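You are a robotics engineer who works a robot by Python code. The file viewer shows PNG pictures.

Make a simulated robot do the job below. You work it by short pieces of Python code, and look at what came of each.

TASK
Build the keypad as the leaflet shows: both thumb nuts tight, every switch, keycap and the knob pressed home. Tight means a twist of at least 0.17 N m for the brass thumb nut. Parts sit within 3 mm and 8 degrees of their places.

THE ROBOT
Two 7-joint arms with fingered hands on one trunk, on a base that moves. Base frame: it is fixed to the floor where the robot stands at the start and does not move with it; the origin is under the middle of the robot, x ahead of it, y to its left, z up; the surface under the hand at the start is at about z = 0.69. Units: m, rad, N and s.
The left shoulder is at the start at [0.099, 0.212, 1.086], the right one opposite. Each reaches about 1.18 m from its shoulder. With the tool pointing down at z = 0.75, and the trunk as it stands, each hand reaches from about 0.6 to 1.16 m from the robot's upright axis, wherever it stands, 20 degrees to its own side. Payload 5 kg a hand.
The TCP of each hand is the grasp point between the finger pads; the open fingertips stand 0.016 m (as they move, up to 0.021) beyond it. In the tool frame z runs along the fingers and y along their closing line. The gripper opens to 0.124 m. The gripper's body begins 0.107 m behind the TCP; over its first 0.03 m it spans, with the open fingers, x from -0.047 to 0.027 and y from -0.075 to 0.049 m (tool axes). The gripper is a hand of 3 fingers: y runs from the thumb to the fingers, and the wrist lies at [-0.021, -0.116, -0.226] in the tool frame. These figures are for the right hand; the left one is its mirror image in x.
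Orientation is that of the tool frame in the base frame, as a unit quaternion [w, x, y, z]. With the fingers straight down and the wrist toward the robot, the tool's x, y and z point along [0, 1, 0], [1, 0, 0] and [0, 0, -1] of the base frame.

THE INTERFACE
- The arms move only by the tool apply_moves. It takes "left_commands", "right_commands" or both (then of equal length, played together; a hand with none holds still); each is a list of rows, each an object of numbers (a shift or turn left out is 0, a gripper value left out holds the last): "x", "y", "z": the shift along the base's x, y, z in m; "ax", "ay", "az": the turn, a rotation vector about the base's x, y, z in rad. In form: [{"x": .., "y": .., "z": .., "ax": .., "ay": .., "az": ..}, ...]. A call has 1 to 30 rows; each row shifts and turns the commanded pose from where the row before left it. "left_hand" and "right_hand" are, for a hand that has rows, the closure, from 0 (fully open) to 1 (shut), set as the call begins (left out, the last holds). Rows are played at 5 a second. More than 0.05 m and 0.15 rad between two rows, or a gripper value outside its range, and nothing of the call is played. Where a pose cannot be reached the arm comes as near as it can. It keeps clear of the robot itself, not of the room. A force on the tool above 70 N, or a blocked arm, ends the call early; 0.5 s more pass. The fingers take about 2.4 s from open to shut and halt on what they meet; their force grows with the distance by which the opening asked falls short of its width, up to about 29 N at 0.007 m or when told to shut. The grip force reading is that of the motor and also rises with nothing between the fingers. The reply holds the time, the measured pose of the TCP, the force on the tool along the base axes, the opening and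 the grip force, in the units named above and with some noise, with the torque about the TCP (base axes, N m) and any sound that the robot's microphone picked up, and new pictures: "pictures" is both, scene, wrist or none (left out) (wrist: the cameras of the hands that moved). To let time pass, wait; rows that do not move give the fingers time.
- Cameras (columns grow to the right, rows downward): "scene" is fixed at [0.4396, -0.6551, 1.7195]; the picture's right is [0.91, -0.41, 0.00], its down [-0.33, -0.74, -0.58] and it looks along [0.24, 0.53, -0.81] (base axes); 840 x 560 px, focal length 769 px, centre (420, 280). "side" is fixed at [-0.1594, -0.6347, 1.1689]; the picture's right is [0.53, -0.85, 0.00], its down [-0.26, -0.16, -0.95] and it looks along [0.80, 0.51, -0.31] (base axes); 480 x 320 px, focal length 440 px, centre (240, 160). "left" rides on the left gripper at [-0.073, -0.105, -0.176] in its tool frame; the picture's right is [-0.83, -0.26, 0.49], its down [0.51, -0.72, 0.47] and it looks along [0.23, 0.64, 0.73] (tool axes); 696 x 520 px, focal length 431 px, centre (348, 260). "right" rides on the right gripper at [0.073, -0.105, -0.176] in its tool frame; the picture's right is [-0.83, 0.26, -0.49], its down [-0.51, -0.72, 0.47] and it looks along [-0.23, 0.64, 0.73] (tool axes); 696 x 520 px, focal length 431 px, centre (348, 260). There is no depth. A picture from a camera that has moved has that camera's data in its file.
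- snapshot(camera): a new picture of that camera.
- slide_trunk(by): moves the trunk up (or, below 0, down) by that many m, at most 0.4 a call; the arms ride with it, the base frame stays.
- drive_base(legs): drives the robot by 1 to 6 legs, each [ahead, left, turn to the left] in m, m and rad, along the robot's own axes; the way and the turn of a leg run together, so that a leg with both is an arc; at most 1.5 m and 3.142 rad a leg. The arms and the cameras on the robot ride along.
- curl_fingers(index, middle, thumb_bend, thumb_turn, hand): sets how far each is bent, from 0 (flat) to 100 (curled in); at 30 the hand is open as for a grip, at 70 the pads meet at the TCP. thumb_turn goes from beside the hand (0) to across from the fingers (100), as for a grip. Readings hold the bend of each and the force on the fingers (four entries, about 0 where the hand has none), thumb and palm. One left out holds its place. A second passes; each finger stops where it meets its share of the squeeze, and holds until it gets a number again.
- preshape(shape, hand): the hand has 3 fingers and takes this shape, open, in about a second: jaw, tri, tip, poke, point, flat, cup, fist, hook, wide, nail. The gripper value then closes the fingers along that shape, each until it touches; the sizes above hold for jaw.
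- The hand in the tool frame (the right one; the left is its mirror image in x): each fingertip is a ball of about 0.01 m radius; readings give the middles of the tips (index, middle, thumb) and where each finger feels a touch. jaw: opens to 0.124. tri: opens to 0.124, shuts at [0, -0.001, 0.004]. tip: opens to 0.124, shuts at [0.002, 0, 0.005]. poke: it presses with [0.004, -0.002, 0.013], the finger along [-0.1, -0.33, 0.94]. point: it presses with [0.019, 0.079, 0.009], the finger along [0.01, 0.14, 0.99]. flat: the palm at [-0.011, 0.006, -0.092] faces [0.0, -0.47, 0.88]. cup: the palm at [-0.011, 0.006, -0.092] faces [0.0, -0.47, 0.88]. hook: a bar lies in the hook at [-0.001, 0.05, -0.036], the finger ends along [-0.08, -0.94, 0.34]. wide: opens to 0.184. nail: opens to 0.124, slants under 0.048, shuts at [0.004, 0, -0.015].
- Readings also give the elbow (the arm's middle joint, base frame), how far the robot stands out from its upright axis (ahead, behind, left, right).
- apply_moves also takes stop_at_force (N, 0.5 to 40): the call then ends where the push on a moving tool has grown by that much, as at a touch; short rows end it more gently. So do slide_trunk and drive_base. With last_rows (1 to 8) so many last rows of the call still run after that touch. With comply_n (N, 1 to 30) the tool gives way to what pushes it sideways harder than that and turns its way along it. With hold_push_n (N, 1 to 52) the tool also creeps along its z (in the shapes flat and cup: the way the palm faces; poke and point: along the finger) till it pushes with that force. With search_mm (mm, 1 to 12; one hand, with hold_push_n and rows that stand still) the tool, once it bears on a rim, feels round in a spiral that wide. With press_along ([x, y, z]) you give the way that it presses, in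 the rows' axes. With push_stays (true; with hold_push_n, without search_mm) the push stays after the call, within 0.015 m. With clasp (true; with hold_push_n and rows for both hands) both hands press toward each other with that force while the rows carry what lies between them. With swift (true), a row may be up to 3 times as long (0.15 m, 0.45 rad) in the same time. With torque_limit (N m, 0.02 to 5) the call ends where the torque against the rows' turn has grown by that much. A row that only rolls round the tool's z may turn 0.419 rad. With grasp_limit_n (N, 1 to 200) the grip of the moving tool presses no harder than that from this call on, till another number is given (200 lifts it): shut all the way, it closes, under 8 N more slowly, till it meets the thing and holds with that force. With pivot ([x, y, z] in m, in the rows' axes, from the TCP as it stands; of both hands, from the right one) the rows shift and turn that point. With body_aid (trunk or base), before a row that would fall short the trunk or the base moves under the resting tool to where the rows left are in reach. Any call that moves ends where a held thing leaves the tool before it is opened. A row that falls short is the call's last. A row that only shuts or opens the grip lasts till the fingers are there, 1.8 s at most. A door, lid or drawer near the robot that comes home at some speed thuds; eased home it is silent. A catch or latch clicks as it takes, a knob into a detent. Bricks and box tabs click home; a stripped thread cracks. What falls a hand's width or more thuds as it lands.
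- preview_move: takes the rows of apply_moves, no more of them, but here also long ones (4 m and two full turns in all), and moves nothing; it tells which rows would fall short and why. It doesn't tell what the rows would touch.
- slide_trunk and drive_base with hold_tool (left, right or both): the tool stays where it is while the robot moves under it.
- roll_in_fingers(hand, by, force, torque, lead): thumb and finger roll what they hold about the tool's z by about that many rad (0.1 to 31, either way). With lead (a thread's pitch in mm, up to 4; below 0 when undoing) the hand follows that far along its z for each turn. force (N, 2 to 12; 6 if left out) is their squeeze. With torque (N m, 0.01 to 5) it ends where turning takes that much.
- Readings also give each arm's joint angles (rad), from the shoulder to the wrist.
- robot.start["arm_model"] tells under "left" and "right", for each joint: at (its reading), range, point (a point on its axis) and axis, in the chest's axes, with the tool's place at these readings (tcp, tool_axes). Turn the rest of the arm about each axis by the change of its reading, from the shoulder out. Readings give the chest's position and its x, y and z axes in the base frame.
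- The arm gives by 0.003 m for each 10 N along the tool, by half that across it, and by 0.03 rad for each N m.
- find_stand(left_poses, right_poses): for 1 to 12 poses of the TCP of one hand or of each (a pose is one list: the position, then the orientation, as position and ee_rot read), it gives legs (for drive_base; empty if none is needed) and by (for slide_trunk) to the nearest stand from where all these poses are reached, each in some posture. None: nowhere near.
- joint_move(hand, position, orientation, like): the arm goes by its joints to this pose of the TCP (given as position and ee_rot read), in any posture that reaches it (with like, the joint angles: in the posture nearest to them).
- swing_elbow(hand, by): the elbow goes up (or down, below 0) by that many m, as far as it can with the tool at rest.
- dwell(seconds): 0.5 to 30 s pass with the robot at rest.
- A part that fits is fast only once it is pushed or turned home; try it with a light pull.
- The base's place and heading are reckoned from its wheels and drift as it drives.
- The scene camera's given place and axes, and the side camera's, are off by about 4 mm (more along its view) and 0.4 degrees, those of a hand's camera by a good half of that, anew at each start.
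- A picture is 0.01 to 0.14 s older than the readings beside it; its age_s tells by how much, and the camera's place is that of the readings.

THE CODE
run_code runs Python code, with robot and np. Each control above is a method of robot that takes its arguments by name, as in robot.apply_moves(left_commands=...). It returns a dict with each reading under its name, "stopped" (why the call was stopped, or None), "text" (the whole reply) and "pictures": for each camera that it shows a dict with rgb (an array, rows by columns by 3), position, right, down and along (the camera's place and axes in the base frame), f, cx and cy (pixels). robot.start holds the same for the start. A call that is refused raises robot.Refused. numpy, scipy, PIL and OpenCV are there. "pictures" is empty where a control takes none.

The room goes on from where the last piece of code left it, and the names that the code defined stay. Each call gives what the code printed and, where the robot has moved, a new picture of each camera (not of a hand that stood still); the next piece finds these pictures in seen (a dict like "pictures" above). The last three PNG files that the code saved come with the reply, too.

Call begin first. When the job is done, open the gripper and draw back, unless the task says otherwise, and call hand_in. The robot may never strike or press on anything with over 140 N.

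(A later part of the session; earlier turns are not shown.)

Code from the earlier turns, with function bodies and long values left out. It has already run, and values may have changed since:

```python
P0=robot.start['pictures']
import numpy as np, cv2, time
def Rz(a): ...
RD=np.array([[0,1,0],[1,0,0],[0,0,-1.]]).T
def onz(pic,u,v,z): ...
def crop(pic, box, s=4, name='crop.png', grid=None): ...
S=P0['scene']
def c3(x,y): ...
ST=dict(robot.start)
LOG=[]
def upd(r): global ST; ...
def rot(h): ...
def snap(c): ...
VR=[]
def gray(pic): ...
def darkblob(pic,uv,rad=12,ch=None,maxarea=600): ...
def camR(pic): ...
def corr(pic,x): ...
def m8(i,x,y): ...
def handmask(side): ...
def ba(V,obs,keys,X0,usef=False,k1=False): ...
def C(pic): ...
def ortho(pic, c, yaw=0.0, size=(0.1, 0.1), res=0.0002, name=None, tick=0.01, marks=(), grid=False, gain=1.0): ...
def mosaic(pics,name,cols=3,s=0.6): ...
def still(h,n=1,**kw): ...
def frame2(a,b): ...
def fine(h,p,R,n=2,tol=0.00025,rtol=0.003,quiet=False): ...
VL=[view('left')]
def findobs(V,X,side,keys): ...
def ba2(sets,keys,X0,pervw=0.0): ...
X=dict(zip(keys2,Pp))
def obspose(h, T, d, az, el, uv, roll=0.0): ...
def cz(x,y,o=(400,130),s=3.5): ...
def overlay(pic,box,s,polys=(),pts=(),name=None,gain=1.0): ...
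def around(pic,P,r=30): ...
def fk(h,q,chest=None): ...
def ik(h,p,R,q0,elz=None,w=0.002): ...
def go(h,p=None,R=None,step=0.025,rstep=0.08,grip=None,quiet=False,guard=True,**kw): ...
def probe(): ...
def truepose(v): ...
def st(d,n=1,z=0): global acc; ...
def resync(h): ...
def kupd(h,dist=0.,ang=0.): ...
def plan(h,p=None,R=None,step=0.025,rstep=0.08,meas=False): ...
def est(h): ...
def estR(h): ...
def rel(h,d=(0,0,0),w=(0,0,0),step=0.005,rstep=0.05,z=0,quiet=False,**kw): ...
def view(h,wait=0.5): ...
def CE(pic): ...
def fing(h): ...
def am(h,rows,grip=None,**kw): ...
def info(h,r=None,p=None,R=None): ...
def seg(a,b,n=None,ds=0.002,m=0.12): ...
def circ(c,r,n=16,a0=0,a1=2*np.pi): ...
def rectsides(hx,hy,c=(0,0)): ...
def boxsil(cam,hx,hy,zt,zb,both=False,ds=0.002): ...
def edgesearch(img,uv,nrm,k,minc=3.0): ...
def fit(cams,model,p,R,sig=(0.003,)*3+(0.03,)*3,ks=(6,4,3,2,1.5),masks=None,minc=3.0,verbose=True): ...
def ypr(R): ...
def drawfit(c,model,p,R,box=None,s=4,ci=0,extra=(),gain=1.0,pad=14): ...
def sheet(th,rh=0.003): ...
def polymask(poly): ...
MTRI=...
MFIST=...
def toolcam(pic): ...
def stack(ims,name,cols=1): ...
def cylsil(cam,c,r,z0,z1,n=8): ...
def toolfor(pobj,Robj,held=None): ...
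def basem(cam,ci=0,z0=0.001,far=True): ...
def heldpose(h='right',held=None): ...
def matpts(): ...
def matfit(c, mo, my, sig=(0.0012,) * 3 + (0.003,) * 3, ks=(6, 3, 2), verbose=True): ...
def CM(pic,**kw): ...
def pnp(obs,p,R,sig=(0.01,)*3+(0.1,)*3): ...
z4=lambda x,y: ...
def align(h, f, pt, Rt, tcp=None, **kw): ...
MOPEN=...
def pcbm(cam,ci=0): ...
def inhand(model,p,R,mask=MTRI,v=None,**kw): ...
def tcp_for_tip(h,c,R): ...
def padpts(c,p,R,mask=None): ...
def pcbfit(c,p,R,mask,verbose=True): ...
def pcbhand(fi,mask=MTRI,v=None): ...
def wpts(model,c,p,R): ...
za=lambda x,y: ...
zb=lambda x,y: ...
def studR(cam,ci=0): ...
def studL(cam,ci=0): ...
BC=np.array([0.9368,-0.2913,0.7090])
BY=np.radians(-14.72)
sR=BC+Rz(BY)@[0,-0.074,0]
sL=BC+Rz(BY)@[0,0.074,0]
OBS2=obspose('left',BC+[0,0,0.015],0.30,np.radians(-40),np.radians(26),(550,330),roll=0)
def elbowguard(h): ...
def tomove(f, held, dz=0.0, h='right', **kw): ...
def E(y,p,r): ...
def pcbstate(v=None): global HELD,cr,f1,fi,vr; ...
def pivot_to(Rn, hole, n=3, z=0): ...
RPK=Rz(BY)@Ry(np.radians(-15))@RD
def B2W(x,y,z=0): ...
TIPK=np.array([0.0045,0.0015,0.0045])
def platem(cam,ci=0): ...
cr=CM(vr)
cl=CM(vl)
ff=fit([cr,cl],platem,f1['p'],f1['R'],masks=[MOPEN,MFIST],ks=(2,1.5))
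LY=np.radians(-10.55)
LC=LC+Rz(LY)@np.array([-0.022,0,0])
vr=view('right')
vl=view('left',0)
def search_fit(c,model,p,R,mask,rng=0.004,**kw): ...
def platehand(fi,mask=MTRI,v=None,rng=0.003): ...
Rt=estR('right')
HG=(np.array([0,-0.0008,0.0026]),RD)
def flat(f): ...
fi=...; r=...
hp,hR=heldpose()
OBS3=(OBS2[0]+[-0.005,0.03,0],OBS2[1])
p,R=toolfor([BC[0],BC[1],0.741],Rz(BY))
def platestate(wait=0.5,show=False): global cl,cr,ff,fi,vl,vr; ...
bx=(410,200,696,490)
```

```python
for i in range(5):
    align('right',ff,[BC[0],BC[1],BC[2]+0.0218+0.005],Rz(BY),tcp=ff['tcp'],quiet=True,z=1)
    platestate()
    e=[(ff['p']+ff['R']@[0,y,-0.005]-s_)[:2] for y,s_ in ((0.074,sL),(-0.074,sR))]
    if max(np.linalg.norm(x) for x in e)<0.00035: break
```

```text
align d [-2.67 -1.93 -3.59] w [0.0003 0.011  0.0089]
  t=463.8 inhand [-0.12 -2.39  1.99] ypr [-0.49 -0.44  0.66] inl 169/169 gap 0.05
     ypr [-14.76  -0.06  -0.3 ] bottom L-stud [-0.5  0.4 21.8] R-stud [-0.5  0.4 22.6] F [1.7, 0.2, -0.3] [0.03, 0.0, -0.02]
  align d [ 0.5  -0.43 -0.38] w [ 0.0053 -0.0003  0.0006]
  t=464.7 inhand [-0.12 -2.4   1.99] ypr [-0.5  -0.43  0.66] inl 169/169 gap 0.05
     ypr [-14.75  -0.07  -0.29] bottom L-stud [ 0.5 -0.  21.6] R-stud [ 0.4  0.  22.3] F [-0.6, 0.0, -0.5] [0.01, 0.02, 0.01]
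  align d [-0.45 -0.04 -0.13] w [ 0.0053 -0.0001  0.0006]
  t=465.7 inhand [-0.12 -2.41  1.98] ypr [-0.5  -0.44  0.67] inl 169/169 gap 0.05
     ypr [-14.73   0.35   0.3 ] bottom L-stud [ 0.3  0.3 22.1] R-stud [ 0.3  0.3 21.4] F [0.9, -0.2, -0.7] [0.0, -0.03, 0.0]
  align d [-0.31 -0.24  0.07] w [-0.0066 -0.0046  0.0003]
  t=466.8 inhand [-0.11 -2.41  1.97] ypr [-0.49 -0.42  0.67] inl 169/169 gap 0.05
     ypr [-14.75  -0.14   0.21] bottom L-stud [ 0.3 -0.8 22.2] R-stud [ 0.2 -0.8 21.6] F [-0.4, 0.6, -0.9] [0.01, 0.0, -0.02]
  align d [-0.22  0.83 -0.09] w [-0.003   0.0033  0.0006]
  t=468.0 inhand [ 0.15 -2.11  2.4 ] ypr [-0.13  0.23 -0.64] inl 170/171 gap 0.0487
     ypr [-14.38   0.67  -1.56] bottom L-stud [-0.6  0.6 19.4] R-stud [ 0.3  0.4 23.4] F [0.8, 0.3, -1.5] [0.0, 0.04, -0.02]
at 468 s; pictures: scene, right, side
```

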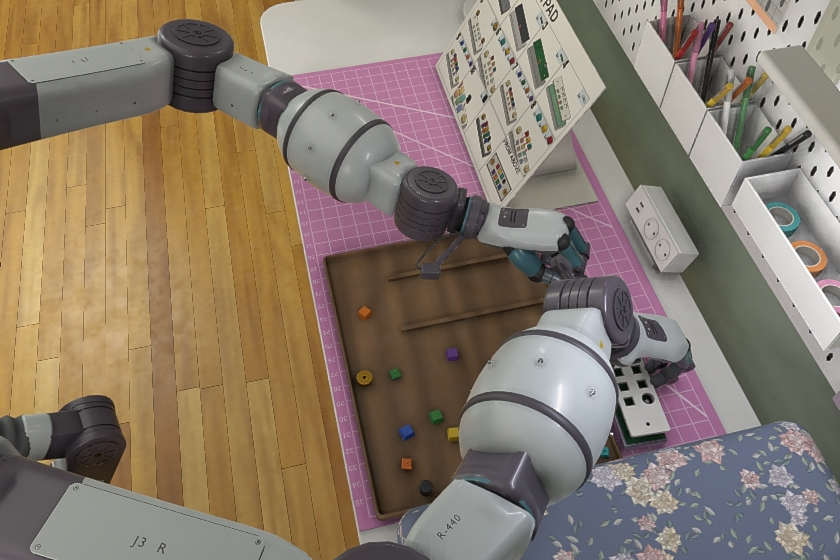

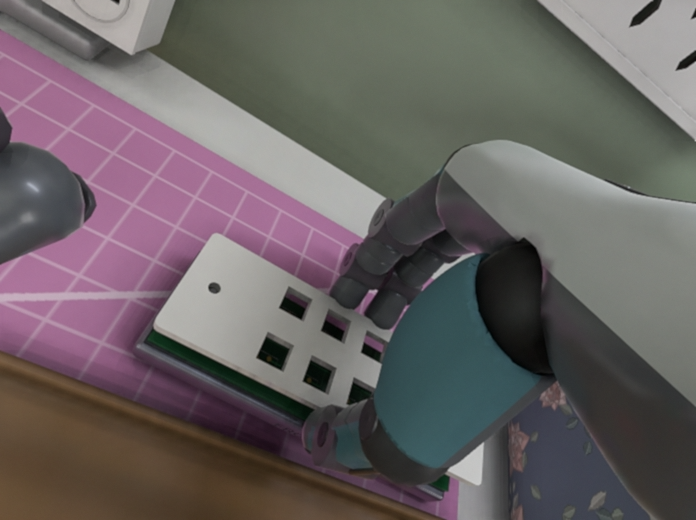

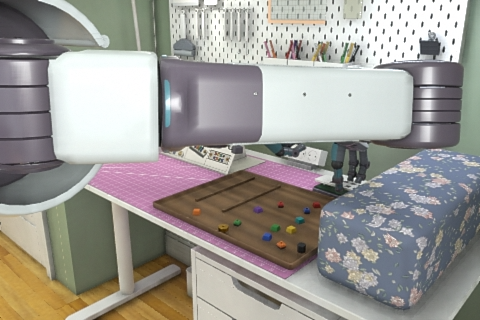

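```python
for hz in (0.0188,0.0155):
    r=align('right',ff,[BC[0],BC[1],BC[2]+hz+0.005],Rz(BY),tcp=ff['tcp'],z=1,stop_at_force=4)
    platestate()
    if r['stopped']: break
crop(vl,(410,200,696,490),3.5,'a.png')
```

```text
align d [-0.03 -0.71 -2.57] w [ 0.0235 -0.0182 -0.0061]
R t=468.7 p=[ 0.938  -0.2914  0.7375] est=[ 0.9373 -0.2918  0.737 ] F=[0.7, -0.8, -0.1] T=[0.02, 0.01, 0.03] gap=0.0483 gf=10.0 elz=1.05 |right_touch: [[0.0122, 0.0264, 0.0048], [-0.0117, 0.026, 0.005], [0.0006, -0.0307, 0.0038]]
  t=469.2 inhand [ 0.16 -2.14  2.38] ypr [-0.2   0.19 -0.59] inl 170/171 gap 0.0483
     ypr [-14.46  -0.14   0.12] bottom L-stud [-0.4  0.1 19.6] R-stud [ 0.3 -0.1 19.3] F [-0.7, -0.1, 0.4] [0.0, 0.0, 0.01]
  align d [ 0.06 -0.01 -3.93] w [-0.0014  0.0029 -0.0045]
R t=470.0 p=[ 0.9373 -0.2929  0.7324] est=[ 0.9374 -0.292   0.7329] F=[0.6, 0.1, 0.0] T=[0.0, 0.01, 0.0] gap=0.0483 gf=9.8 elz=1.05 |right_touch: [[0.0114, 0.026, 0.0058], [-0.0109, 0.0262, 0.0051], [0.0, -0.0299, 0.0044]]
  t=470.5 inhand [ 0.16 -2.13  2.4 ] ypr [-0.18  0.2  -0.65] inl 171/171 gap 0.0483
     ypr [-14.93   0.35   0.16] bottom L-stud [ 0.  -0.1 15.6] R-stud [-0.5  0.  15.2] F [-0.4, 0.4, -0.4] [-0.01, 0.02, 0.03]
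at 471 s; pictures: scene, right, side, a.png
```

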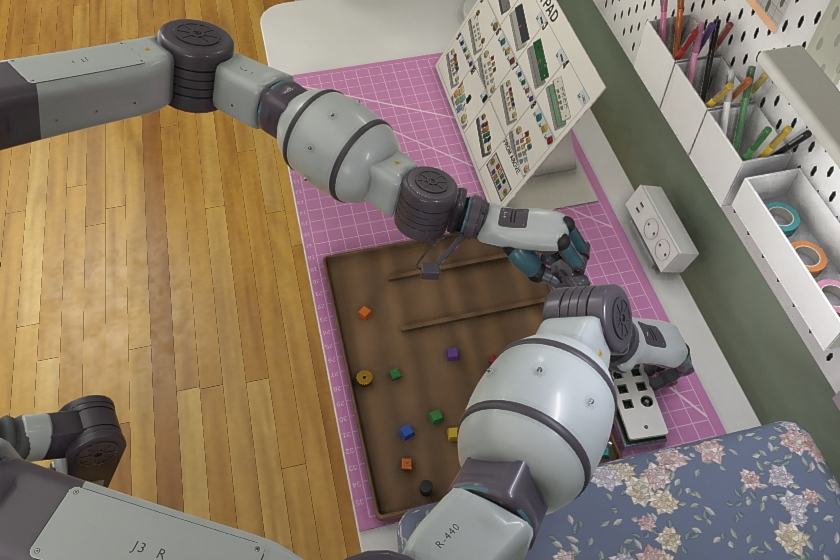

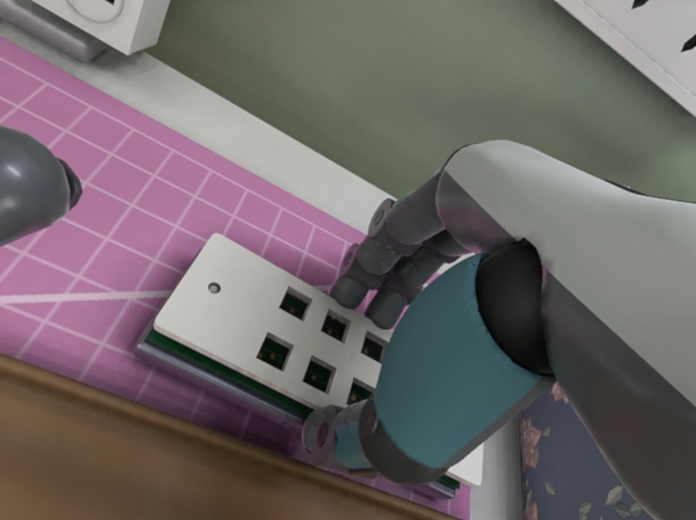

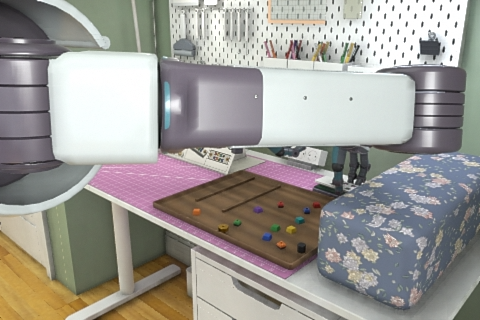

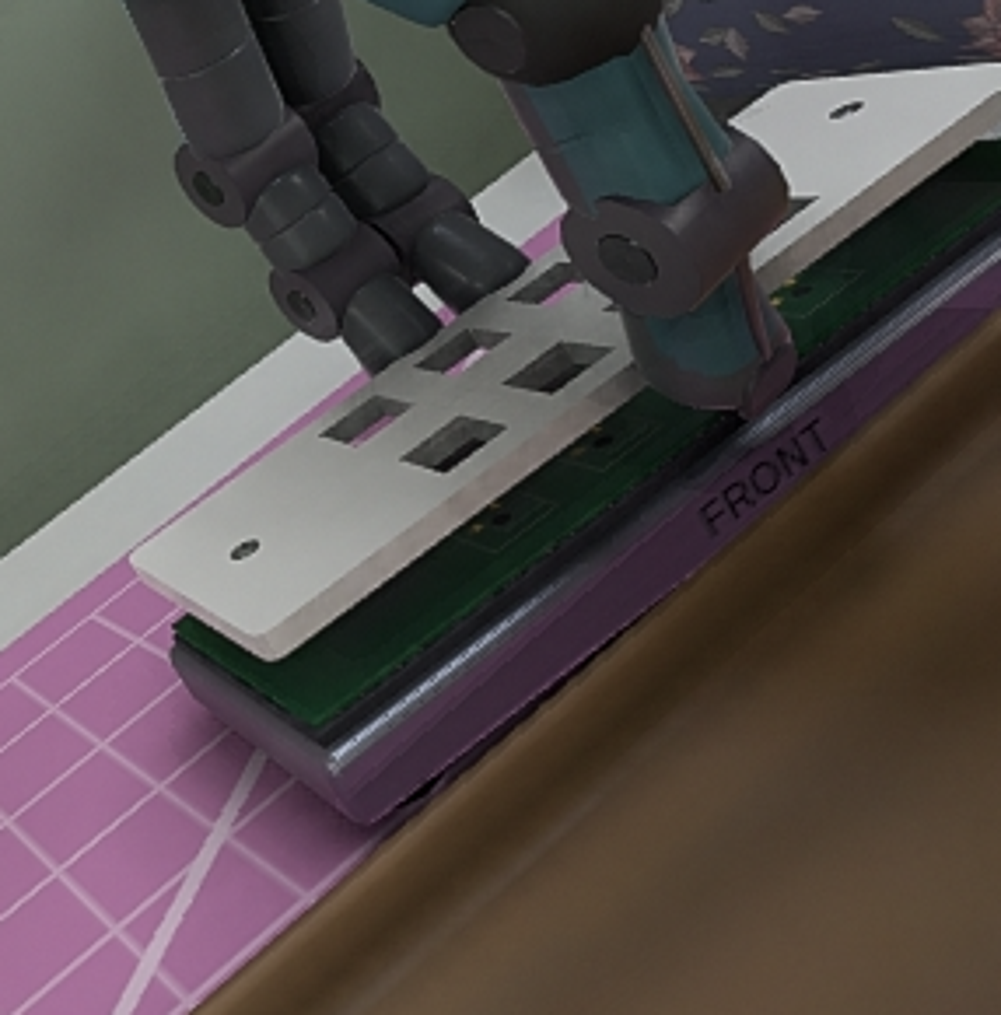

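```python
r=rel('right',(0,0,-0.013),step=0.0013,stop_at_force=3); fing('right')
platestate(0)
r=still('right',3,grip=0.51); info('right',r)
r=rel('right',(0,0,0.04),step=0.008,stop_at_force=4)
vr=view('right'); vl=view('left',0); cr=CM(vr); cl=CM(vl)
ff=fit([cr,cl],platem,BC+[0,0,0.0087],Rz(BY),masks=[MOPEN,MFIST],ks=(4,3,2,1.5))
crop(vl,(410,220,696,490),3.5,'a.png')
```

```text
R t=473.2 p=[ 0.9387 -0.2906  0.7227] est=[ 0.9374 -0.292   0.7227] F=[-0.5, 0.0, 0.0] T=[-0.01, -0.07, 0.07] gap=0.0484 gf=9.7 elz=1.04 STOPPED: stopped in row 10 (right hand): the force on the tool changed by as much as was asked |right_touch: [[0.0118, 0.0262, 0.0051], [-0.0121, 0.027, 0.0072], [0.0018, -0.0295, 0.0043]] |stopped in row 10 (right hand): the force on the tool changed by as much as was asked; the commanded pose now lies on the row's line, as far along as the tool got
  tips [[0.0119, 0.0339, 0.0066], [-0.0122, 0.034, 0.0053], [0.0006, -0.0386, 0.0041]] forces [4.8, 5.9, 0.0, 0.0, 10.0, 0.1] gap 0.0484 gf 9.7
  t=473.2 inhand [ 0.14 -2.24  2.43] ypr [-0.21  0.48 -0.91] inl 168/172 gap 0.0484
     ypr [-14.89   0.52  -0.22] bottom L-stud [0.4 0.2 4.2] R-stud [-0.1  0.3  4.7] F [-0.5, 0.0, 0.0] [-0.01, -0.07, 0.07]
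R t=474.8 p=[ 0.939  -0.2906  0.7222] est=[ 0.9378 -0.2916  0.7226] F=[1.2, -0.8, 0.6] T=[-0.02, -0.01, 0.01] gap=0.0609 gf=0.0 elz=1.04 |left_mean force: [-0.04, -0.08, -0.05] |right_mean force: [0.6, 0.09, 0.75] |right_touch: [None, None, [0.005, -0.0491, 0.0135]]
R t=476.8 p=[ 0.9364 -0.2908  0.7633] est=[ 0.9374 -0.2914  0.7628] F=[-0.6, 0.1, 0.2] T=[0.0, -0.03, 0.01] gap=0.0609 gf=0.1 elz=1.06
  mat x [ 0.9  0.8 -0.3  1.8  0.5  0.2] n 206 med 0.13 sd [0.33 0.31 0.26 0.97 1.33 0.56]
  mat x [0.9 0.4 0.4 0.9 1.9 1.3] n 182 med 0.06 sd [0.28 0.3  0.41 0.62 1.09 0.89]
  fit p [ 0.9367 -0.2909  0.718 ] ypr [-15.11  -0.26  -0.13] dx [-0.1  0.4  0.3 -3.4 -3.9 -6.8] inl 488/514 med 0.16 sd [0.07 0.07 0.06 1.23 1.74 1.74]
at 477 s; pictures: scene, right, side, a.png
```

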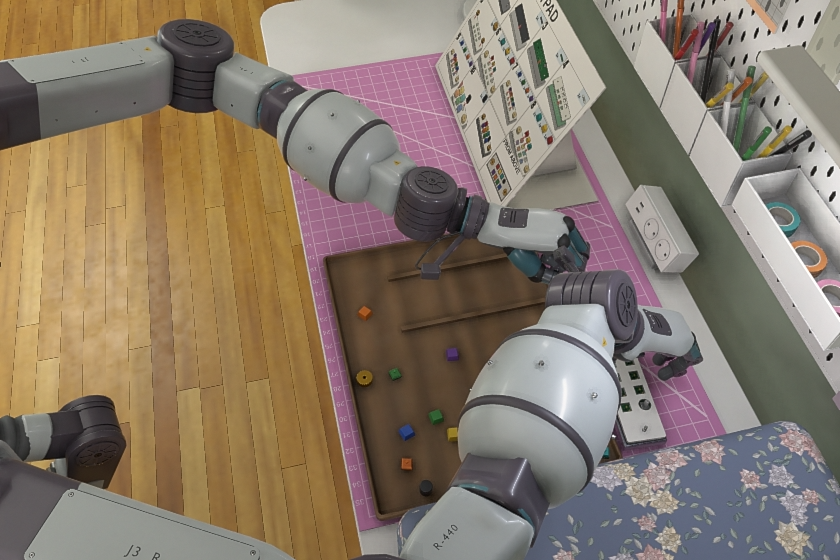

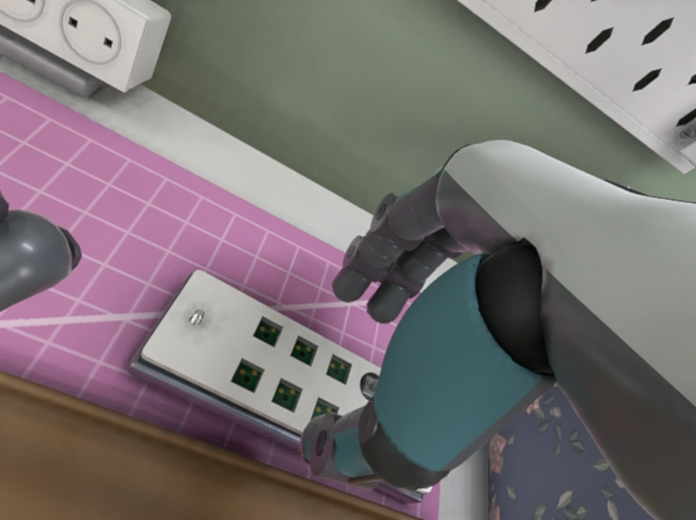

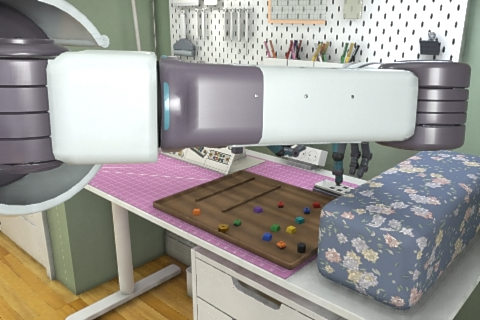

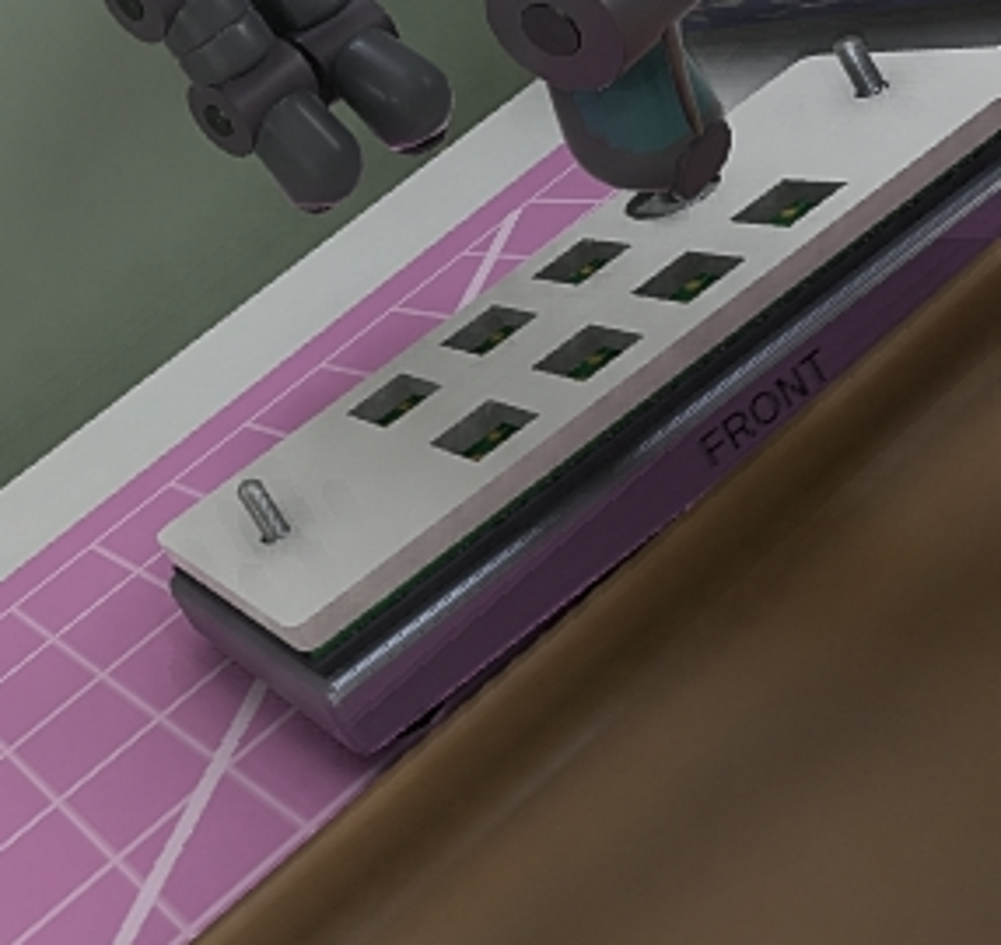

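```python
PLT=ff['p'].copy(); PLY=np.radians(ypr(ff['R'])[0])
go('left',np.array([0.84,-0.02,0.84]),OBS2[1],step=0.025,quiet=True)
upd(robot.preshape(shape='poke',hand='right'))
for y in (0.056,-0.056):
    c=B2W(0.0,y,0.009+0.0095)
    go('right',c-RPK@TIPK+[0,0,0.03],RPK,step=0.02,quiet=True)
    go('right',c-RPK@TIPK+[0,0,0.007],RPK,step=0.008,quiet=True)
    r=rel('right',(0,0,-0.010),step=0.0012,stop_at_force=3,quiet=True)
    r=still('right',5,hold_push_n=8,press_along=[0,0,-1]); info('right',r)
    rel('right',(0,0,0.035),step=0.01,quiet=True)
def nutm(r,h,rh=0.0025):
    def m(cam,ci=0):
        a=np.arctan2(cam[1],cam[0]); out=[circ((0,0,0),r,28),circ((0,0,0),rh,8)]
        d=np.linalg.norm(cam[:2])
        if d>2*r: out+=cylsil(cam,np.zeros(3),r,-h,0,4)+[circ((0,0,-h),r,10,a-1.3,a+1.3)]
        return out
    return m
ims=[]
for k,vs in (('nut1',(VL[8],VL[7],VR[1],VR[2])),('nut2',(VL[3],VL[6],VL[7],VR[8]))):
    for v in vs:
        c=C(v); ims.append(drawfit(c,nutm(0.013,0.016),X[k],np.eye(3),around(c,X[k]-[0,0,0.007],33),7))
stack(ims,'a.png',4)
```

```text
R t=485.9 p=[ 0.9465 -0.2422  0.732 ] est=[ 0.9474 -0.241   0.732 ] F=[0.1, 0.1, -0.1] T=[0.01, 0.03, 0.01] gap=0.0002 gf=0.0 elz=1.03 STOPPED: stopped in row 9 (right hand): the force on the tool changed by as much as was asked |stopped in row 9 (right hand): the force on the tool changed by as much as was asked; the commanded pose now lies on the row's line, as far along as the tool got
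R t=487.2 p=[ 0.9472 -0.242   0.7311] est=[ 0.9472 -0.242   0.7311] F=[-1.7, -0.1, 8.0] T=[0.05, -0.07, -0.04] gap=0.0002 gf=0.0 elz=1.02 |left_mean force: [0.15, 0.05, -0.04] |right_mean force: [-0.21, -0.28, 6.61] |right_touch: [[0.0076, 0.0057, 0.015], None, None]
  (resync right [ 1.3 -0.7 -4.5] [-0.004  0.005 -0.001] )
R t=493.4 p=[ 0.9189 -0.3479  0.7317] est=[ 0.918  -0.3488  0.7317] F=[0.3, -0.4, 1.0] T=[0.03, 0.01, 0.0] gap=0.0002 gf=0.0 elz=1.04 STOPPED: stopped in row 9 (right hand): the force on the tool changed by as much as was asked |right_touch: [[0.0077, 0.0062, 0.0151], None, None] |stopped in row 9 (right hand): the force on the tool changed by as much as was asked; the commanded pose now lies on the row's line, as far along as the tool got
R t=494.7 p=[ 0.9188 -0.3475  0.7313] est=[ 0.9188 -0.3475  0.7313] F=[-0.8, -1.0, 7.7] T=[0.01, -0.05, 0.01] gap=0.0002 gf=0.0 elz=1.04 |left_mean force: [0.03, 0.19, -0.01] |right_mean force: [-0.38, -0.76, 6.69] |right_touch: [[0.0084, 0.0069, 0.0147], None, None]
at 496 s; pictures: scene, right, left, side, a.png
```

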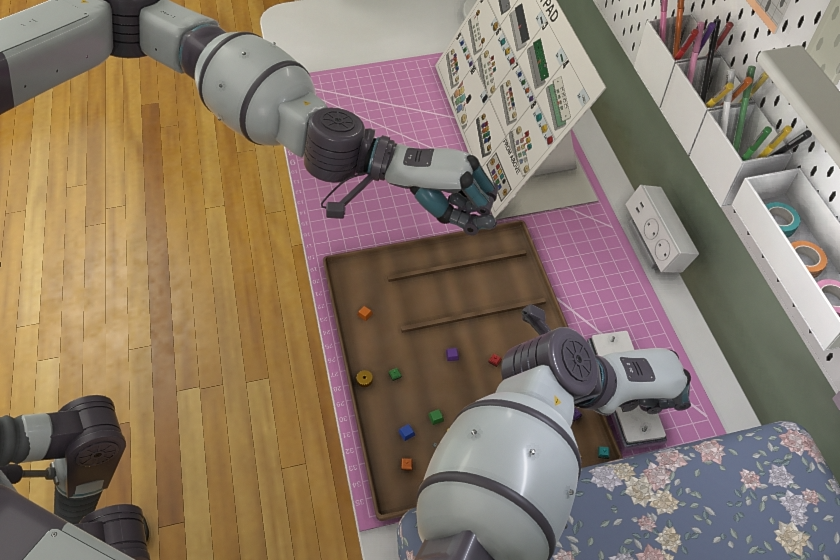

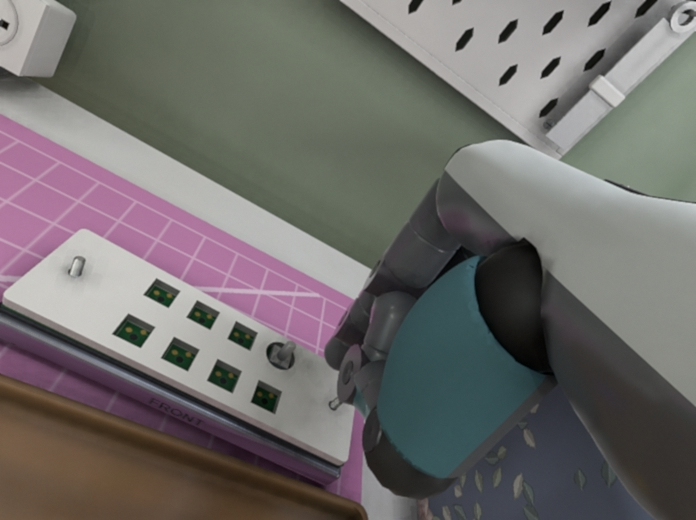

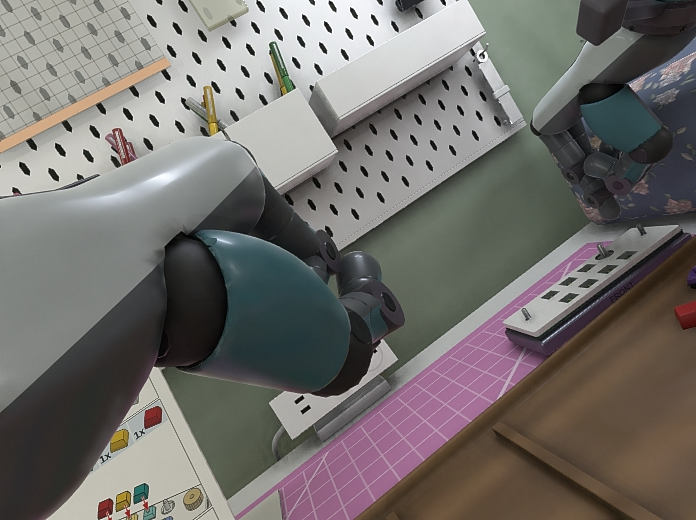

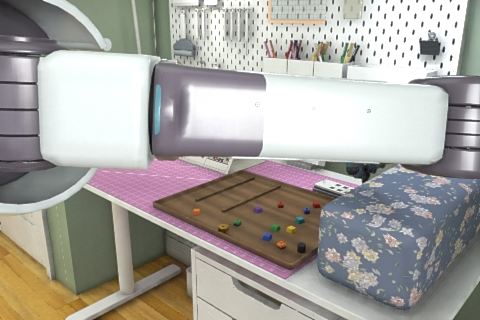

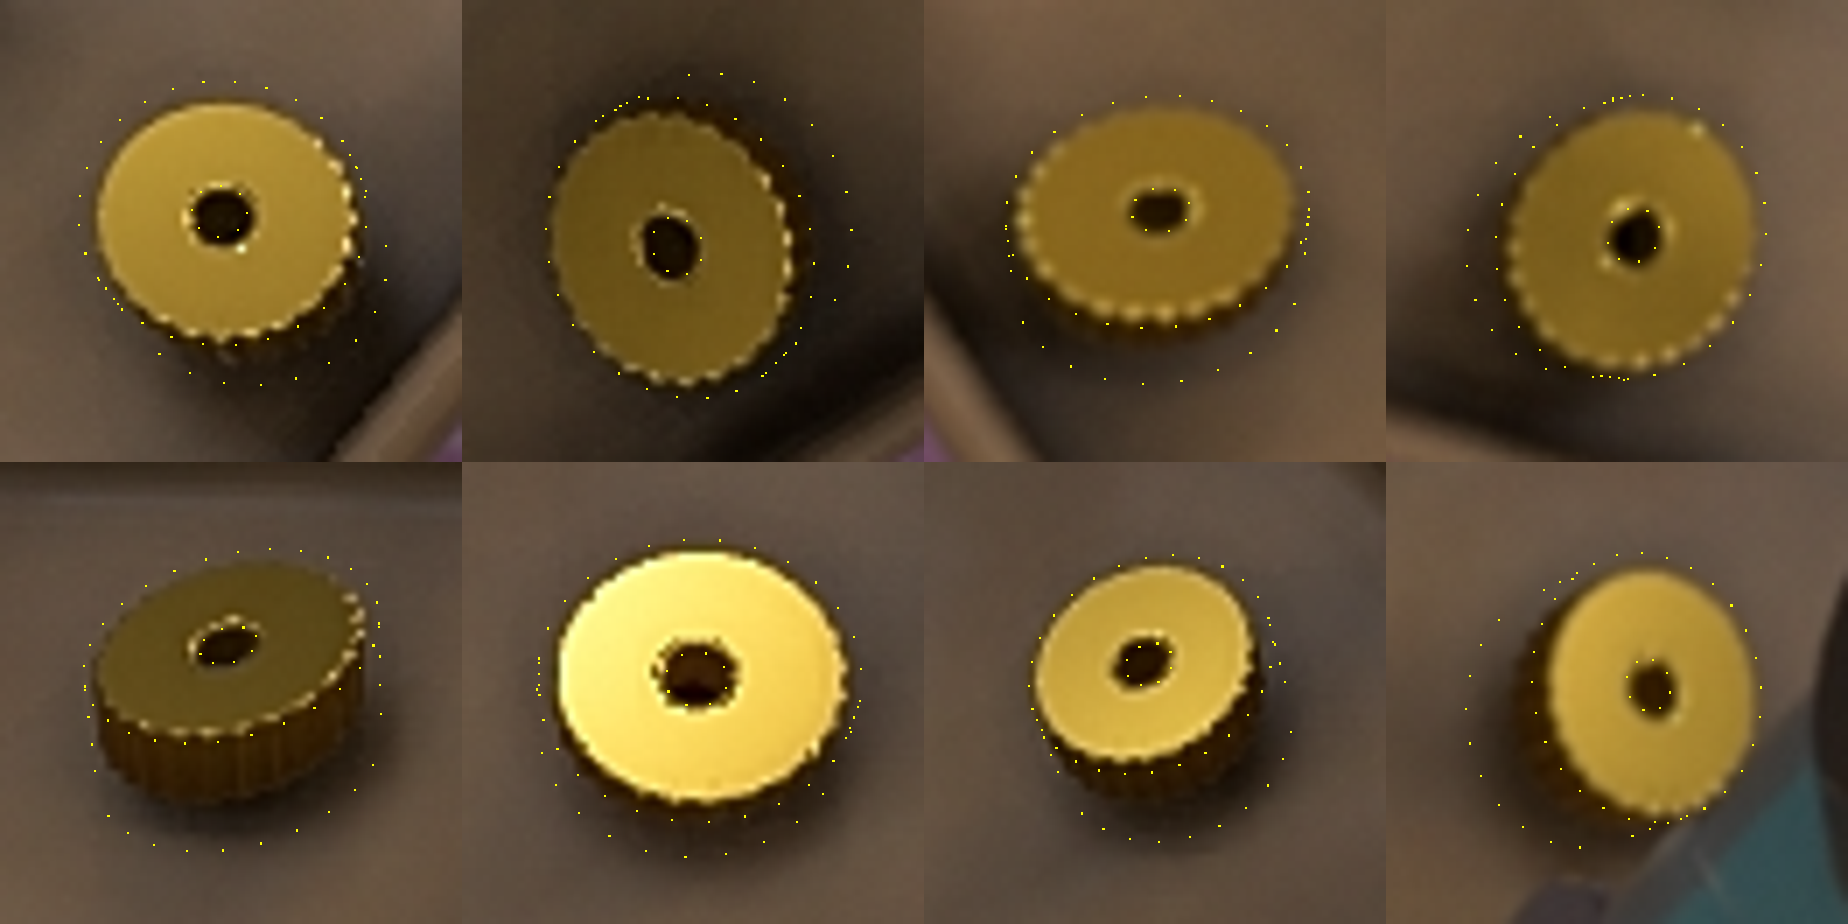

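```python
NUT=nutm(0.0118,0.0095,0.0027)
Rn=Rz(BY)@RD
go('right',np.array([0.80,-0.32,0.78]),Rn,quiet=True)
upd(robot.preshape(shape='tip',hand='right'))
N=X['nut2'].copy()
go('right',N+[0,0,0.028],Rn,step=0.015,grip=0.70)
pL,RL=obspose('left',N,0.27,np.radians(-75),np.radians(25),(560,330),roll=0)
go('left',pL+[0,0.04,0.03],RL,quiet=True); go('left',pL,RL,step=0.012)
vr=view('right'); vl=view('left',0); fing('right')
cr=CE(vr); cl=C(vl)
f=fit([cr],NUT,N,np.eye(3),sig=(0.003,0.003,0.0003,1e-4,1e-4,1e-4),ks=(5,3,2,1.5))
f2=fit([cl],NUT,N,np.eye(3),sig=(0.002,0.002,0.002,1e-4,1e-4,1e-4),ks=(5,3,2,1.5))
stack([drawfit(cr,NUT,f['p'],f['R'],around(cr,N,70),6),drawfit(cl,NUT,f2['p'],f2['R'],around(cl,N+[0,0,0.01],70),6)],'a.png',2)
```

```text
R t=500.2 p=[ 0.7333 -0.3206  0.7394] est=[ 0.7339 -0.3203  0.7397] F=[0.0, 0.9, -1.2] T=[0.02, 0.01, 0.01] gap=0.0425 gf=0.0 elz=1.06 eR=[0.0, 0.003, 0.003]
yaw,pitch [-69.7479 -44.2797] cam [ 0.6714 -0.0836  0.8261] tcp [ 0.8084 -0.2442  0.7741] wrist [ 0.7447 -0.011   0.855 ]
L t=503.6 p=[ 0.8069 -0.2442  0.775 ] est=[ 0.8076 -0.2442  0.7746] F=[0.3, -0.1, -0.4] T=[0.04, 0.02, 0.02] gap=0.0000 gf=0.1 elz=0.94 eR=[0.002, -0.001, 0.001]
  tips [[0.0006, 0.0281, 0.0054], [-0.013, -0.0043, -0.0571], [-0.0003, -0.0302, 0.0026]] forces [0.0, 0.0, 0.1, 0.0, 0.0, 0.1] gap 0.0372 gf 0.2
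  fit p [ 0.7355 -0.3204  0.712 ] ypr [-0.  0.  0.] dx [ 0.8 -0.4  0.   0.   0.  -0. ] inl 7/54 med 0.14 sd [0.28 0.4  0.3  0.1  0.1  0.1 ]
  fit p [ 0.7351 -0.3196  0.7115] ypr [-0. -0.  0.] dx [ 0.4  0.4 -0.5  0.  -0.  -0. ] inl 4/54 med 0.96 sd [0.74 1.75 0.87 0.1  0.1  0.1 ]
at 504 s; pictures: scene, right, left, side, a.png
```

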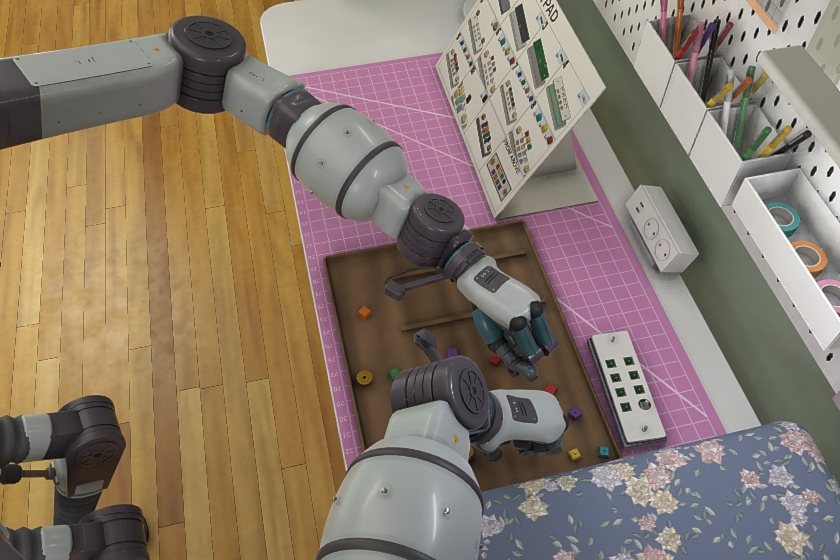

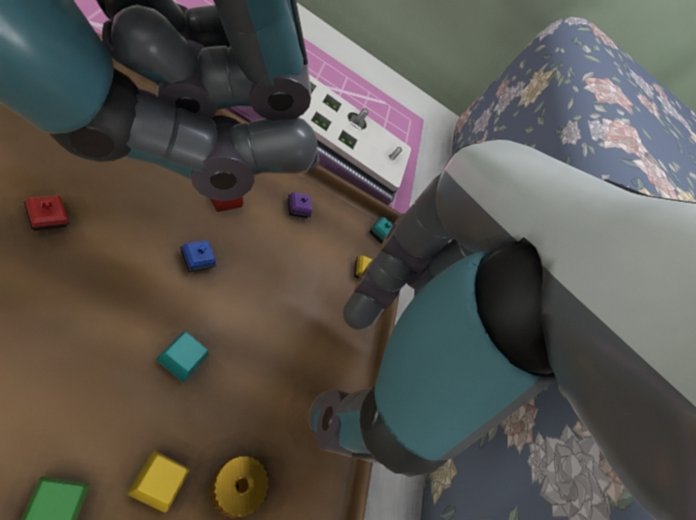

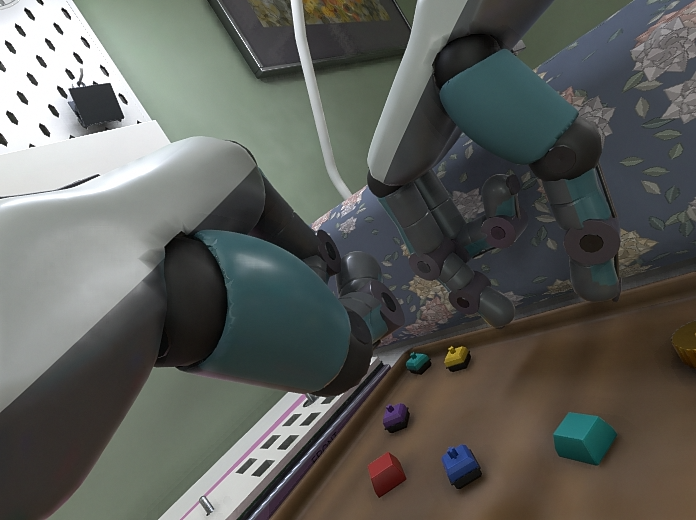

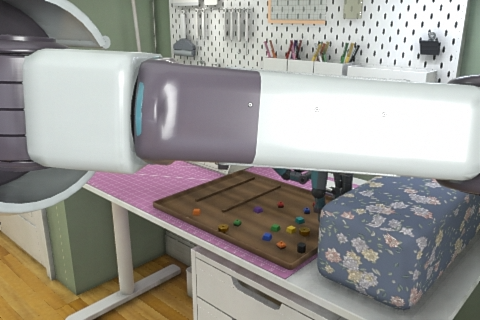

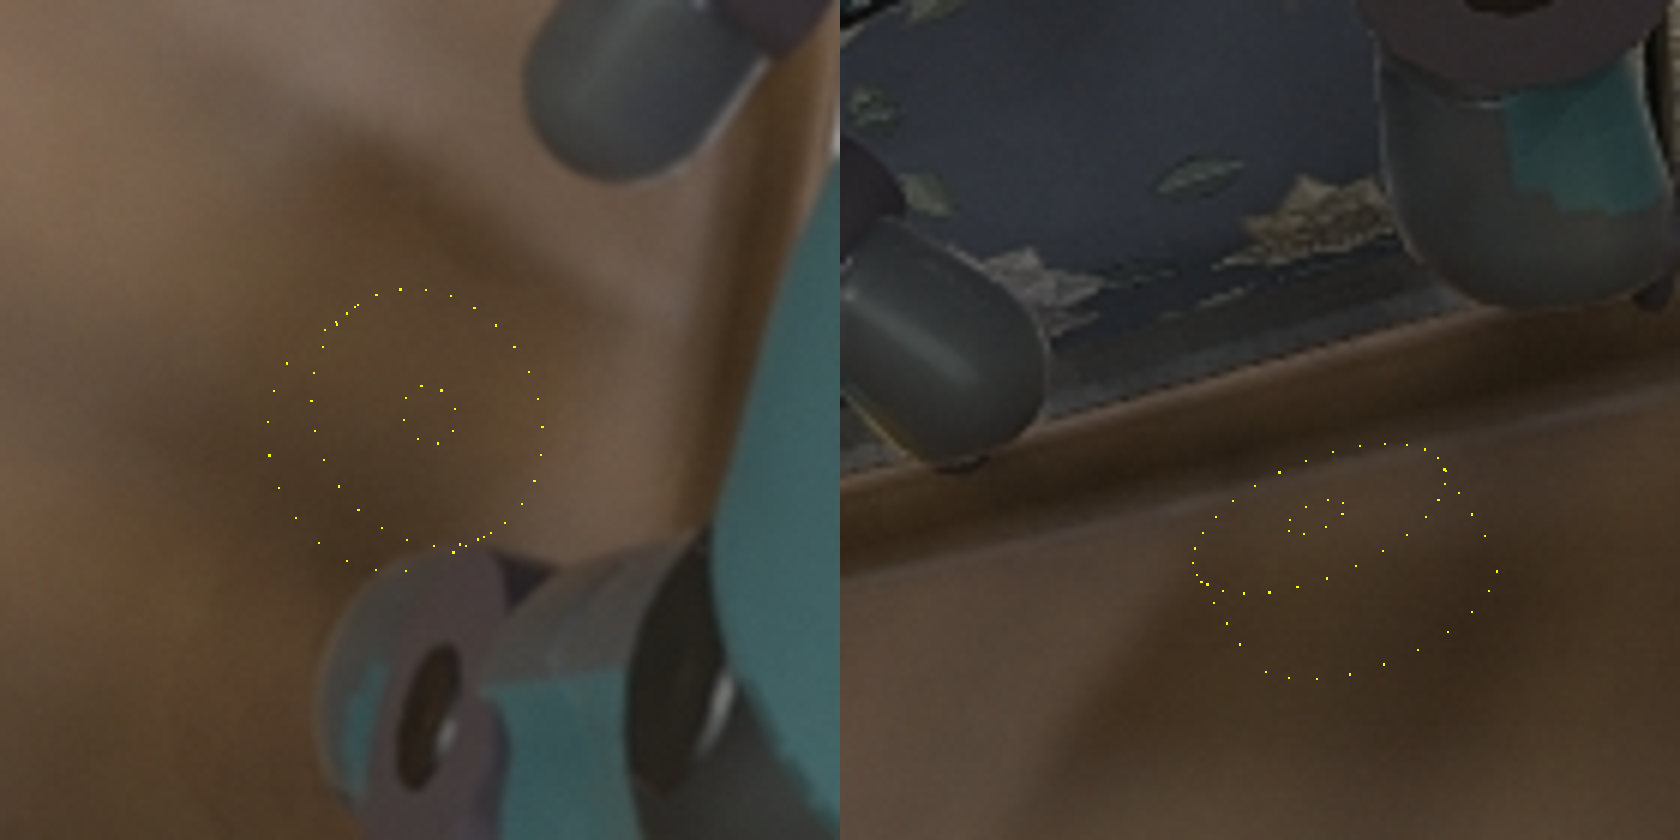

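```python
print('nut now',onz(cr,241,485,0.712))
for l in LOG[-9:]: print(l['time_s'],l['right_position'],l['right_ee_rot'],l['right_shape'],l['right_finger_gap'],l['right_elbow'],l['left_position'],l['right_wrist_force'],l.get('right_touch'),[k for k in l if 'sound' in k or 'heard' in k])
for n,uv,uv0 in [('teal cap',(183,354),(531,618)),('yellow cap',(160,480),(432,667)),('blue sw',(199,253),(627,563)),('red sw',(46,209),(555,447))]:
    print(n,onz(cr,*uv,0.706),onz(S,*c3(*uv0),0.706))
Sd3=snap('side')
stack([crop(P0['side'],(240,180,340,280),8,None),crop(Sd3,(240,180,340,280),8,None)],'a.png',2)
print(LOG[-7]['text'][:200])
```

```text
nut now [ 0.6749 -0.2829  0.712 ]
493.4 [0.9189, -0.3479, 0.7317] [0.102, 0.785, 0.605, 0.081] poke 0.0002 [0.4054, -0.5791, 1.0374] [0.837, -0.0204, 0.8406] [0.3, -0.4, 1.0] [[0.0077, 0.0062, 0.0151], None, None] []
494.7 [0.9188, -0.3475, 0.7313] [0.103, 0.785, 0.604, 0.084] poke 0.0002 [0.4044, -0.579, 1.0362] [0.8381, -0.02, 0.8412] [-0.8, -1.0, 7.7] [[0.0084, 0.0069, 0.0147], None, None] []
496.1 [0.9186, -0.3474, 0.7619] [0.106, 0.785, 0.605, 0.077] poke 0.0002 [0.4027, -0.5808, 1.0462] [0.8387, -0.0194, 0.8404] [0.2, 0.3, -0.5] None []
497.6 [0.8024, -0.3204, 0.778] [0.0, 0.791, 0.612, -0.002] poke 0.0002 [0.3645, -0.6092, 1.071] [0.8387, -0.0195, 0.8403] [-0.5, 0.6, 0.3] None []
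498.5 [0.8027, -0.3204, 0.7782] [-0.001, 0.791, 0.612, -0.002] tip 0.1106 [0.3662, -0.6108, 1.0714] [0.8386, -0.0195, 0.8405] [0.4, -0.2, 0.2] None []
500.2 [0.7333, -0.3206, 0.7394] [-0.001, 0.791, 0.612, -0.001] tip 0.0425 [0.3243, -0.6324, 1.0551] [0.8387, -0.0194, 0.8404] [0.0, 0.9, -1.2] None []
502.3 [0.7333, -0.3208, 0.7392] [-0.001, 0.791, 0.612, -0.002] tip 0.0372 [0.3256, -0.6348, 1.0591] [0.8095, -0.2053, 0.8041] [0.0, -0.8, -0.5] None []
503.6 [0.7334, -0.3207, 0.7392] [-0.001, 0.791, 0.612, -0.002] tip 0.0372 [0.3256, -0.6348, 1.0591] [0.8069, -0.2442, 0.775] [-0.1, 0.1, 0.8] None []
504.1 [0.7333, -0.3206, 0.7393] [-0.001, 0.791, 0.612, -0.001] tip 0.0372 [0.3256, -0.6348, 1.0591] [0.8068, -0.2437, 0.7751] [0.2, 0.0, -0.3] None []
teal cap [ 0.7281 -0.2462  0.706 ] [ 0.727  -0.2517  0.706 ]
yellow cap [ 0.6742 -0.2503  0.706 ] [ 0.6727 -0.2549  0.706 ]
blue sw [ 0.785  -0.2406  0.706 ] [ 0.783  -0.2448  0.706 ]
red sw [ 0.783  -0.1679  0.706 ] [ 0.781  -0.1729  0.706 ]
time_s: 496.1
left_position: [0.8387, -0.0194, 0.8404]
left_ee_rot: [0.324, 0.829, 0.424, 0.166]
left_wrist_force: [0.3, 0.7, -0.3]
left_ft_torque: [0.02, 0.01, 0.01]
left_finger_gap: 0.0
left_grasp_f
at 504 s; pictures: a.png
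```

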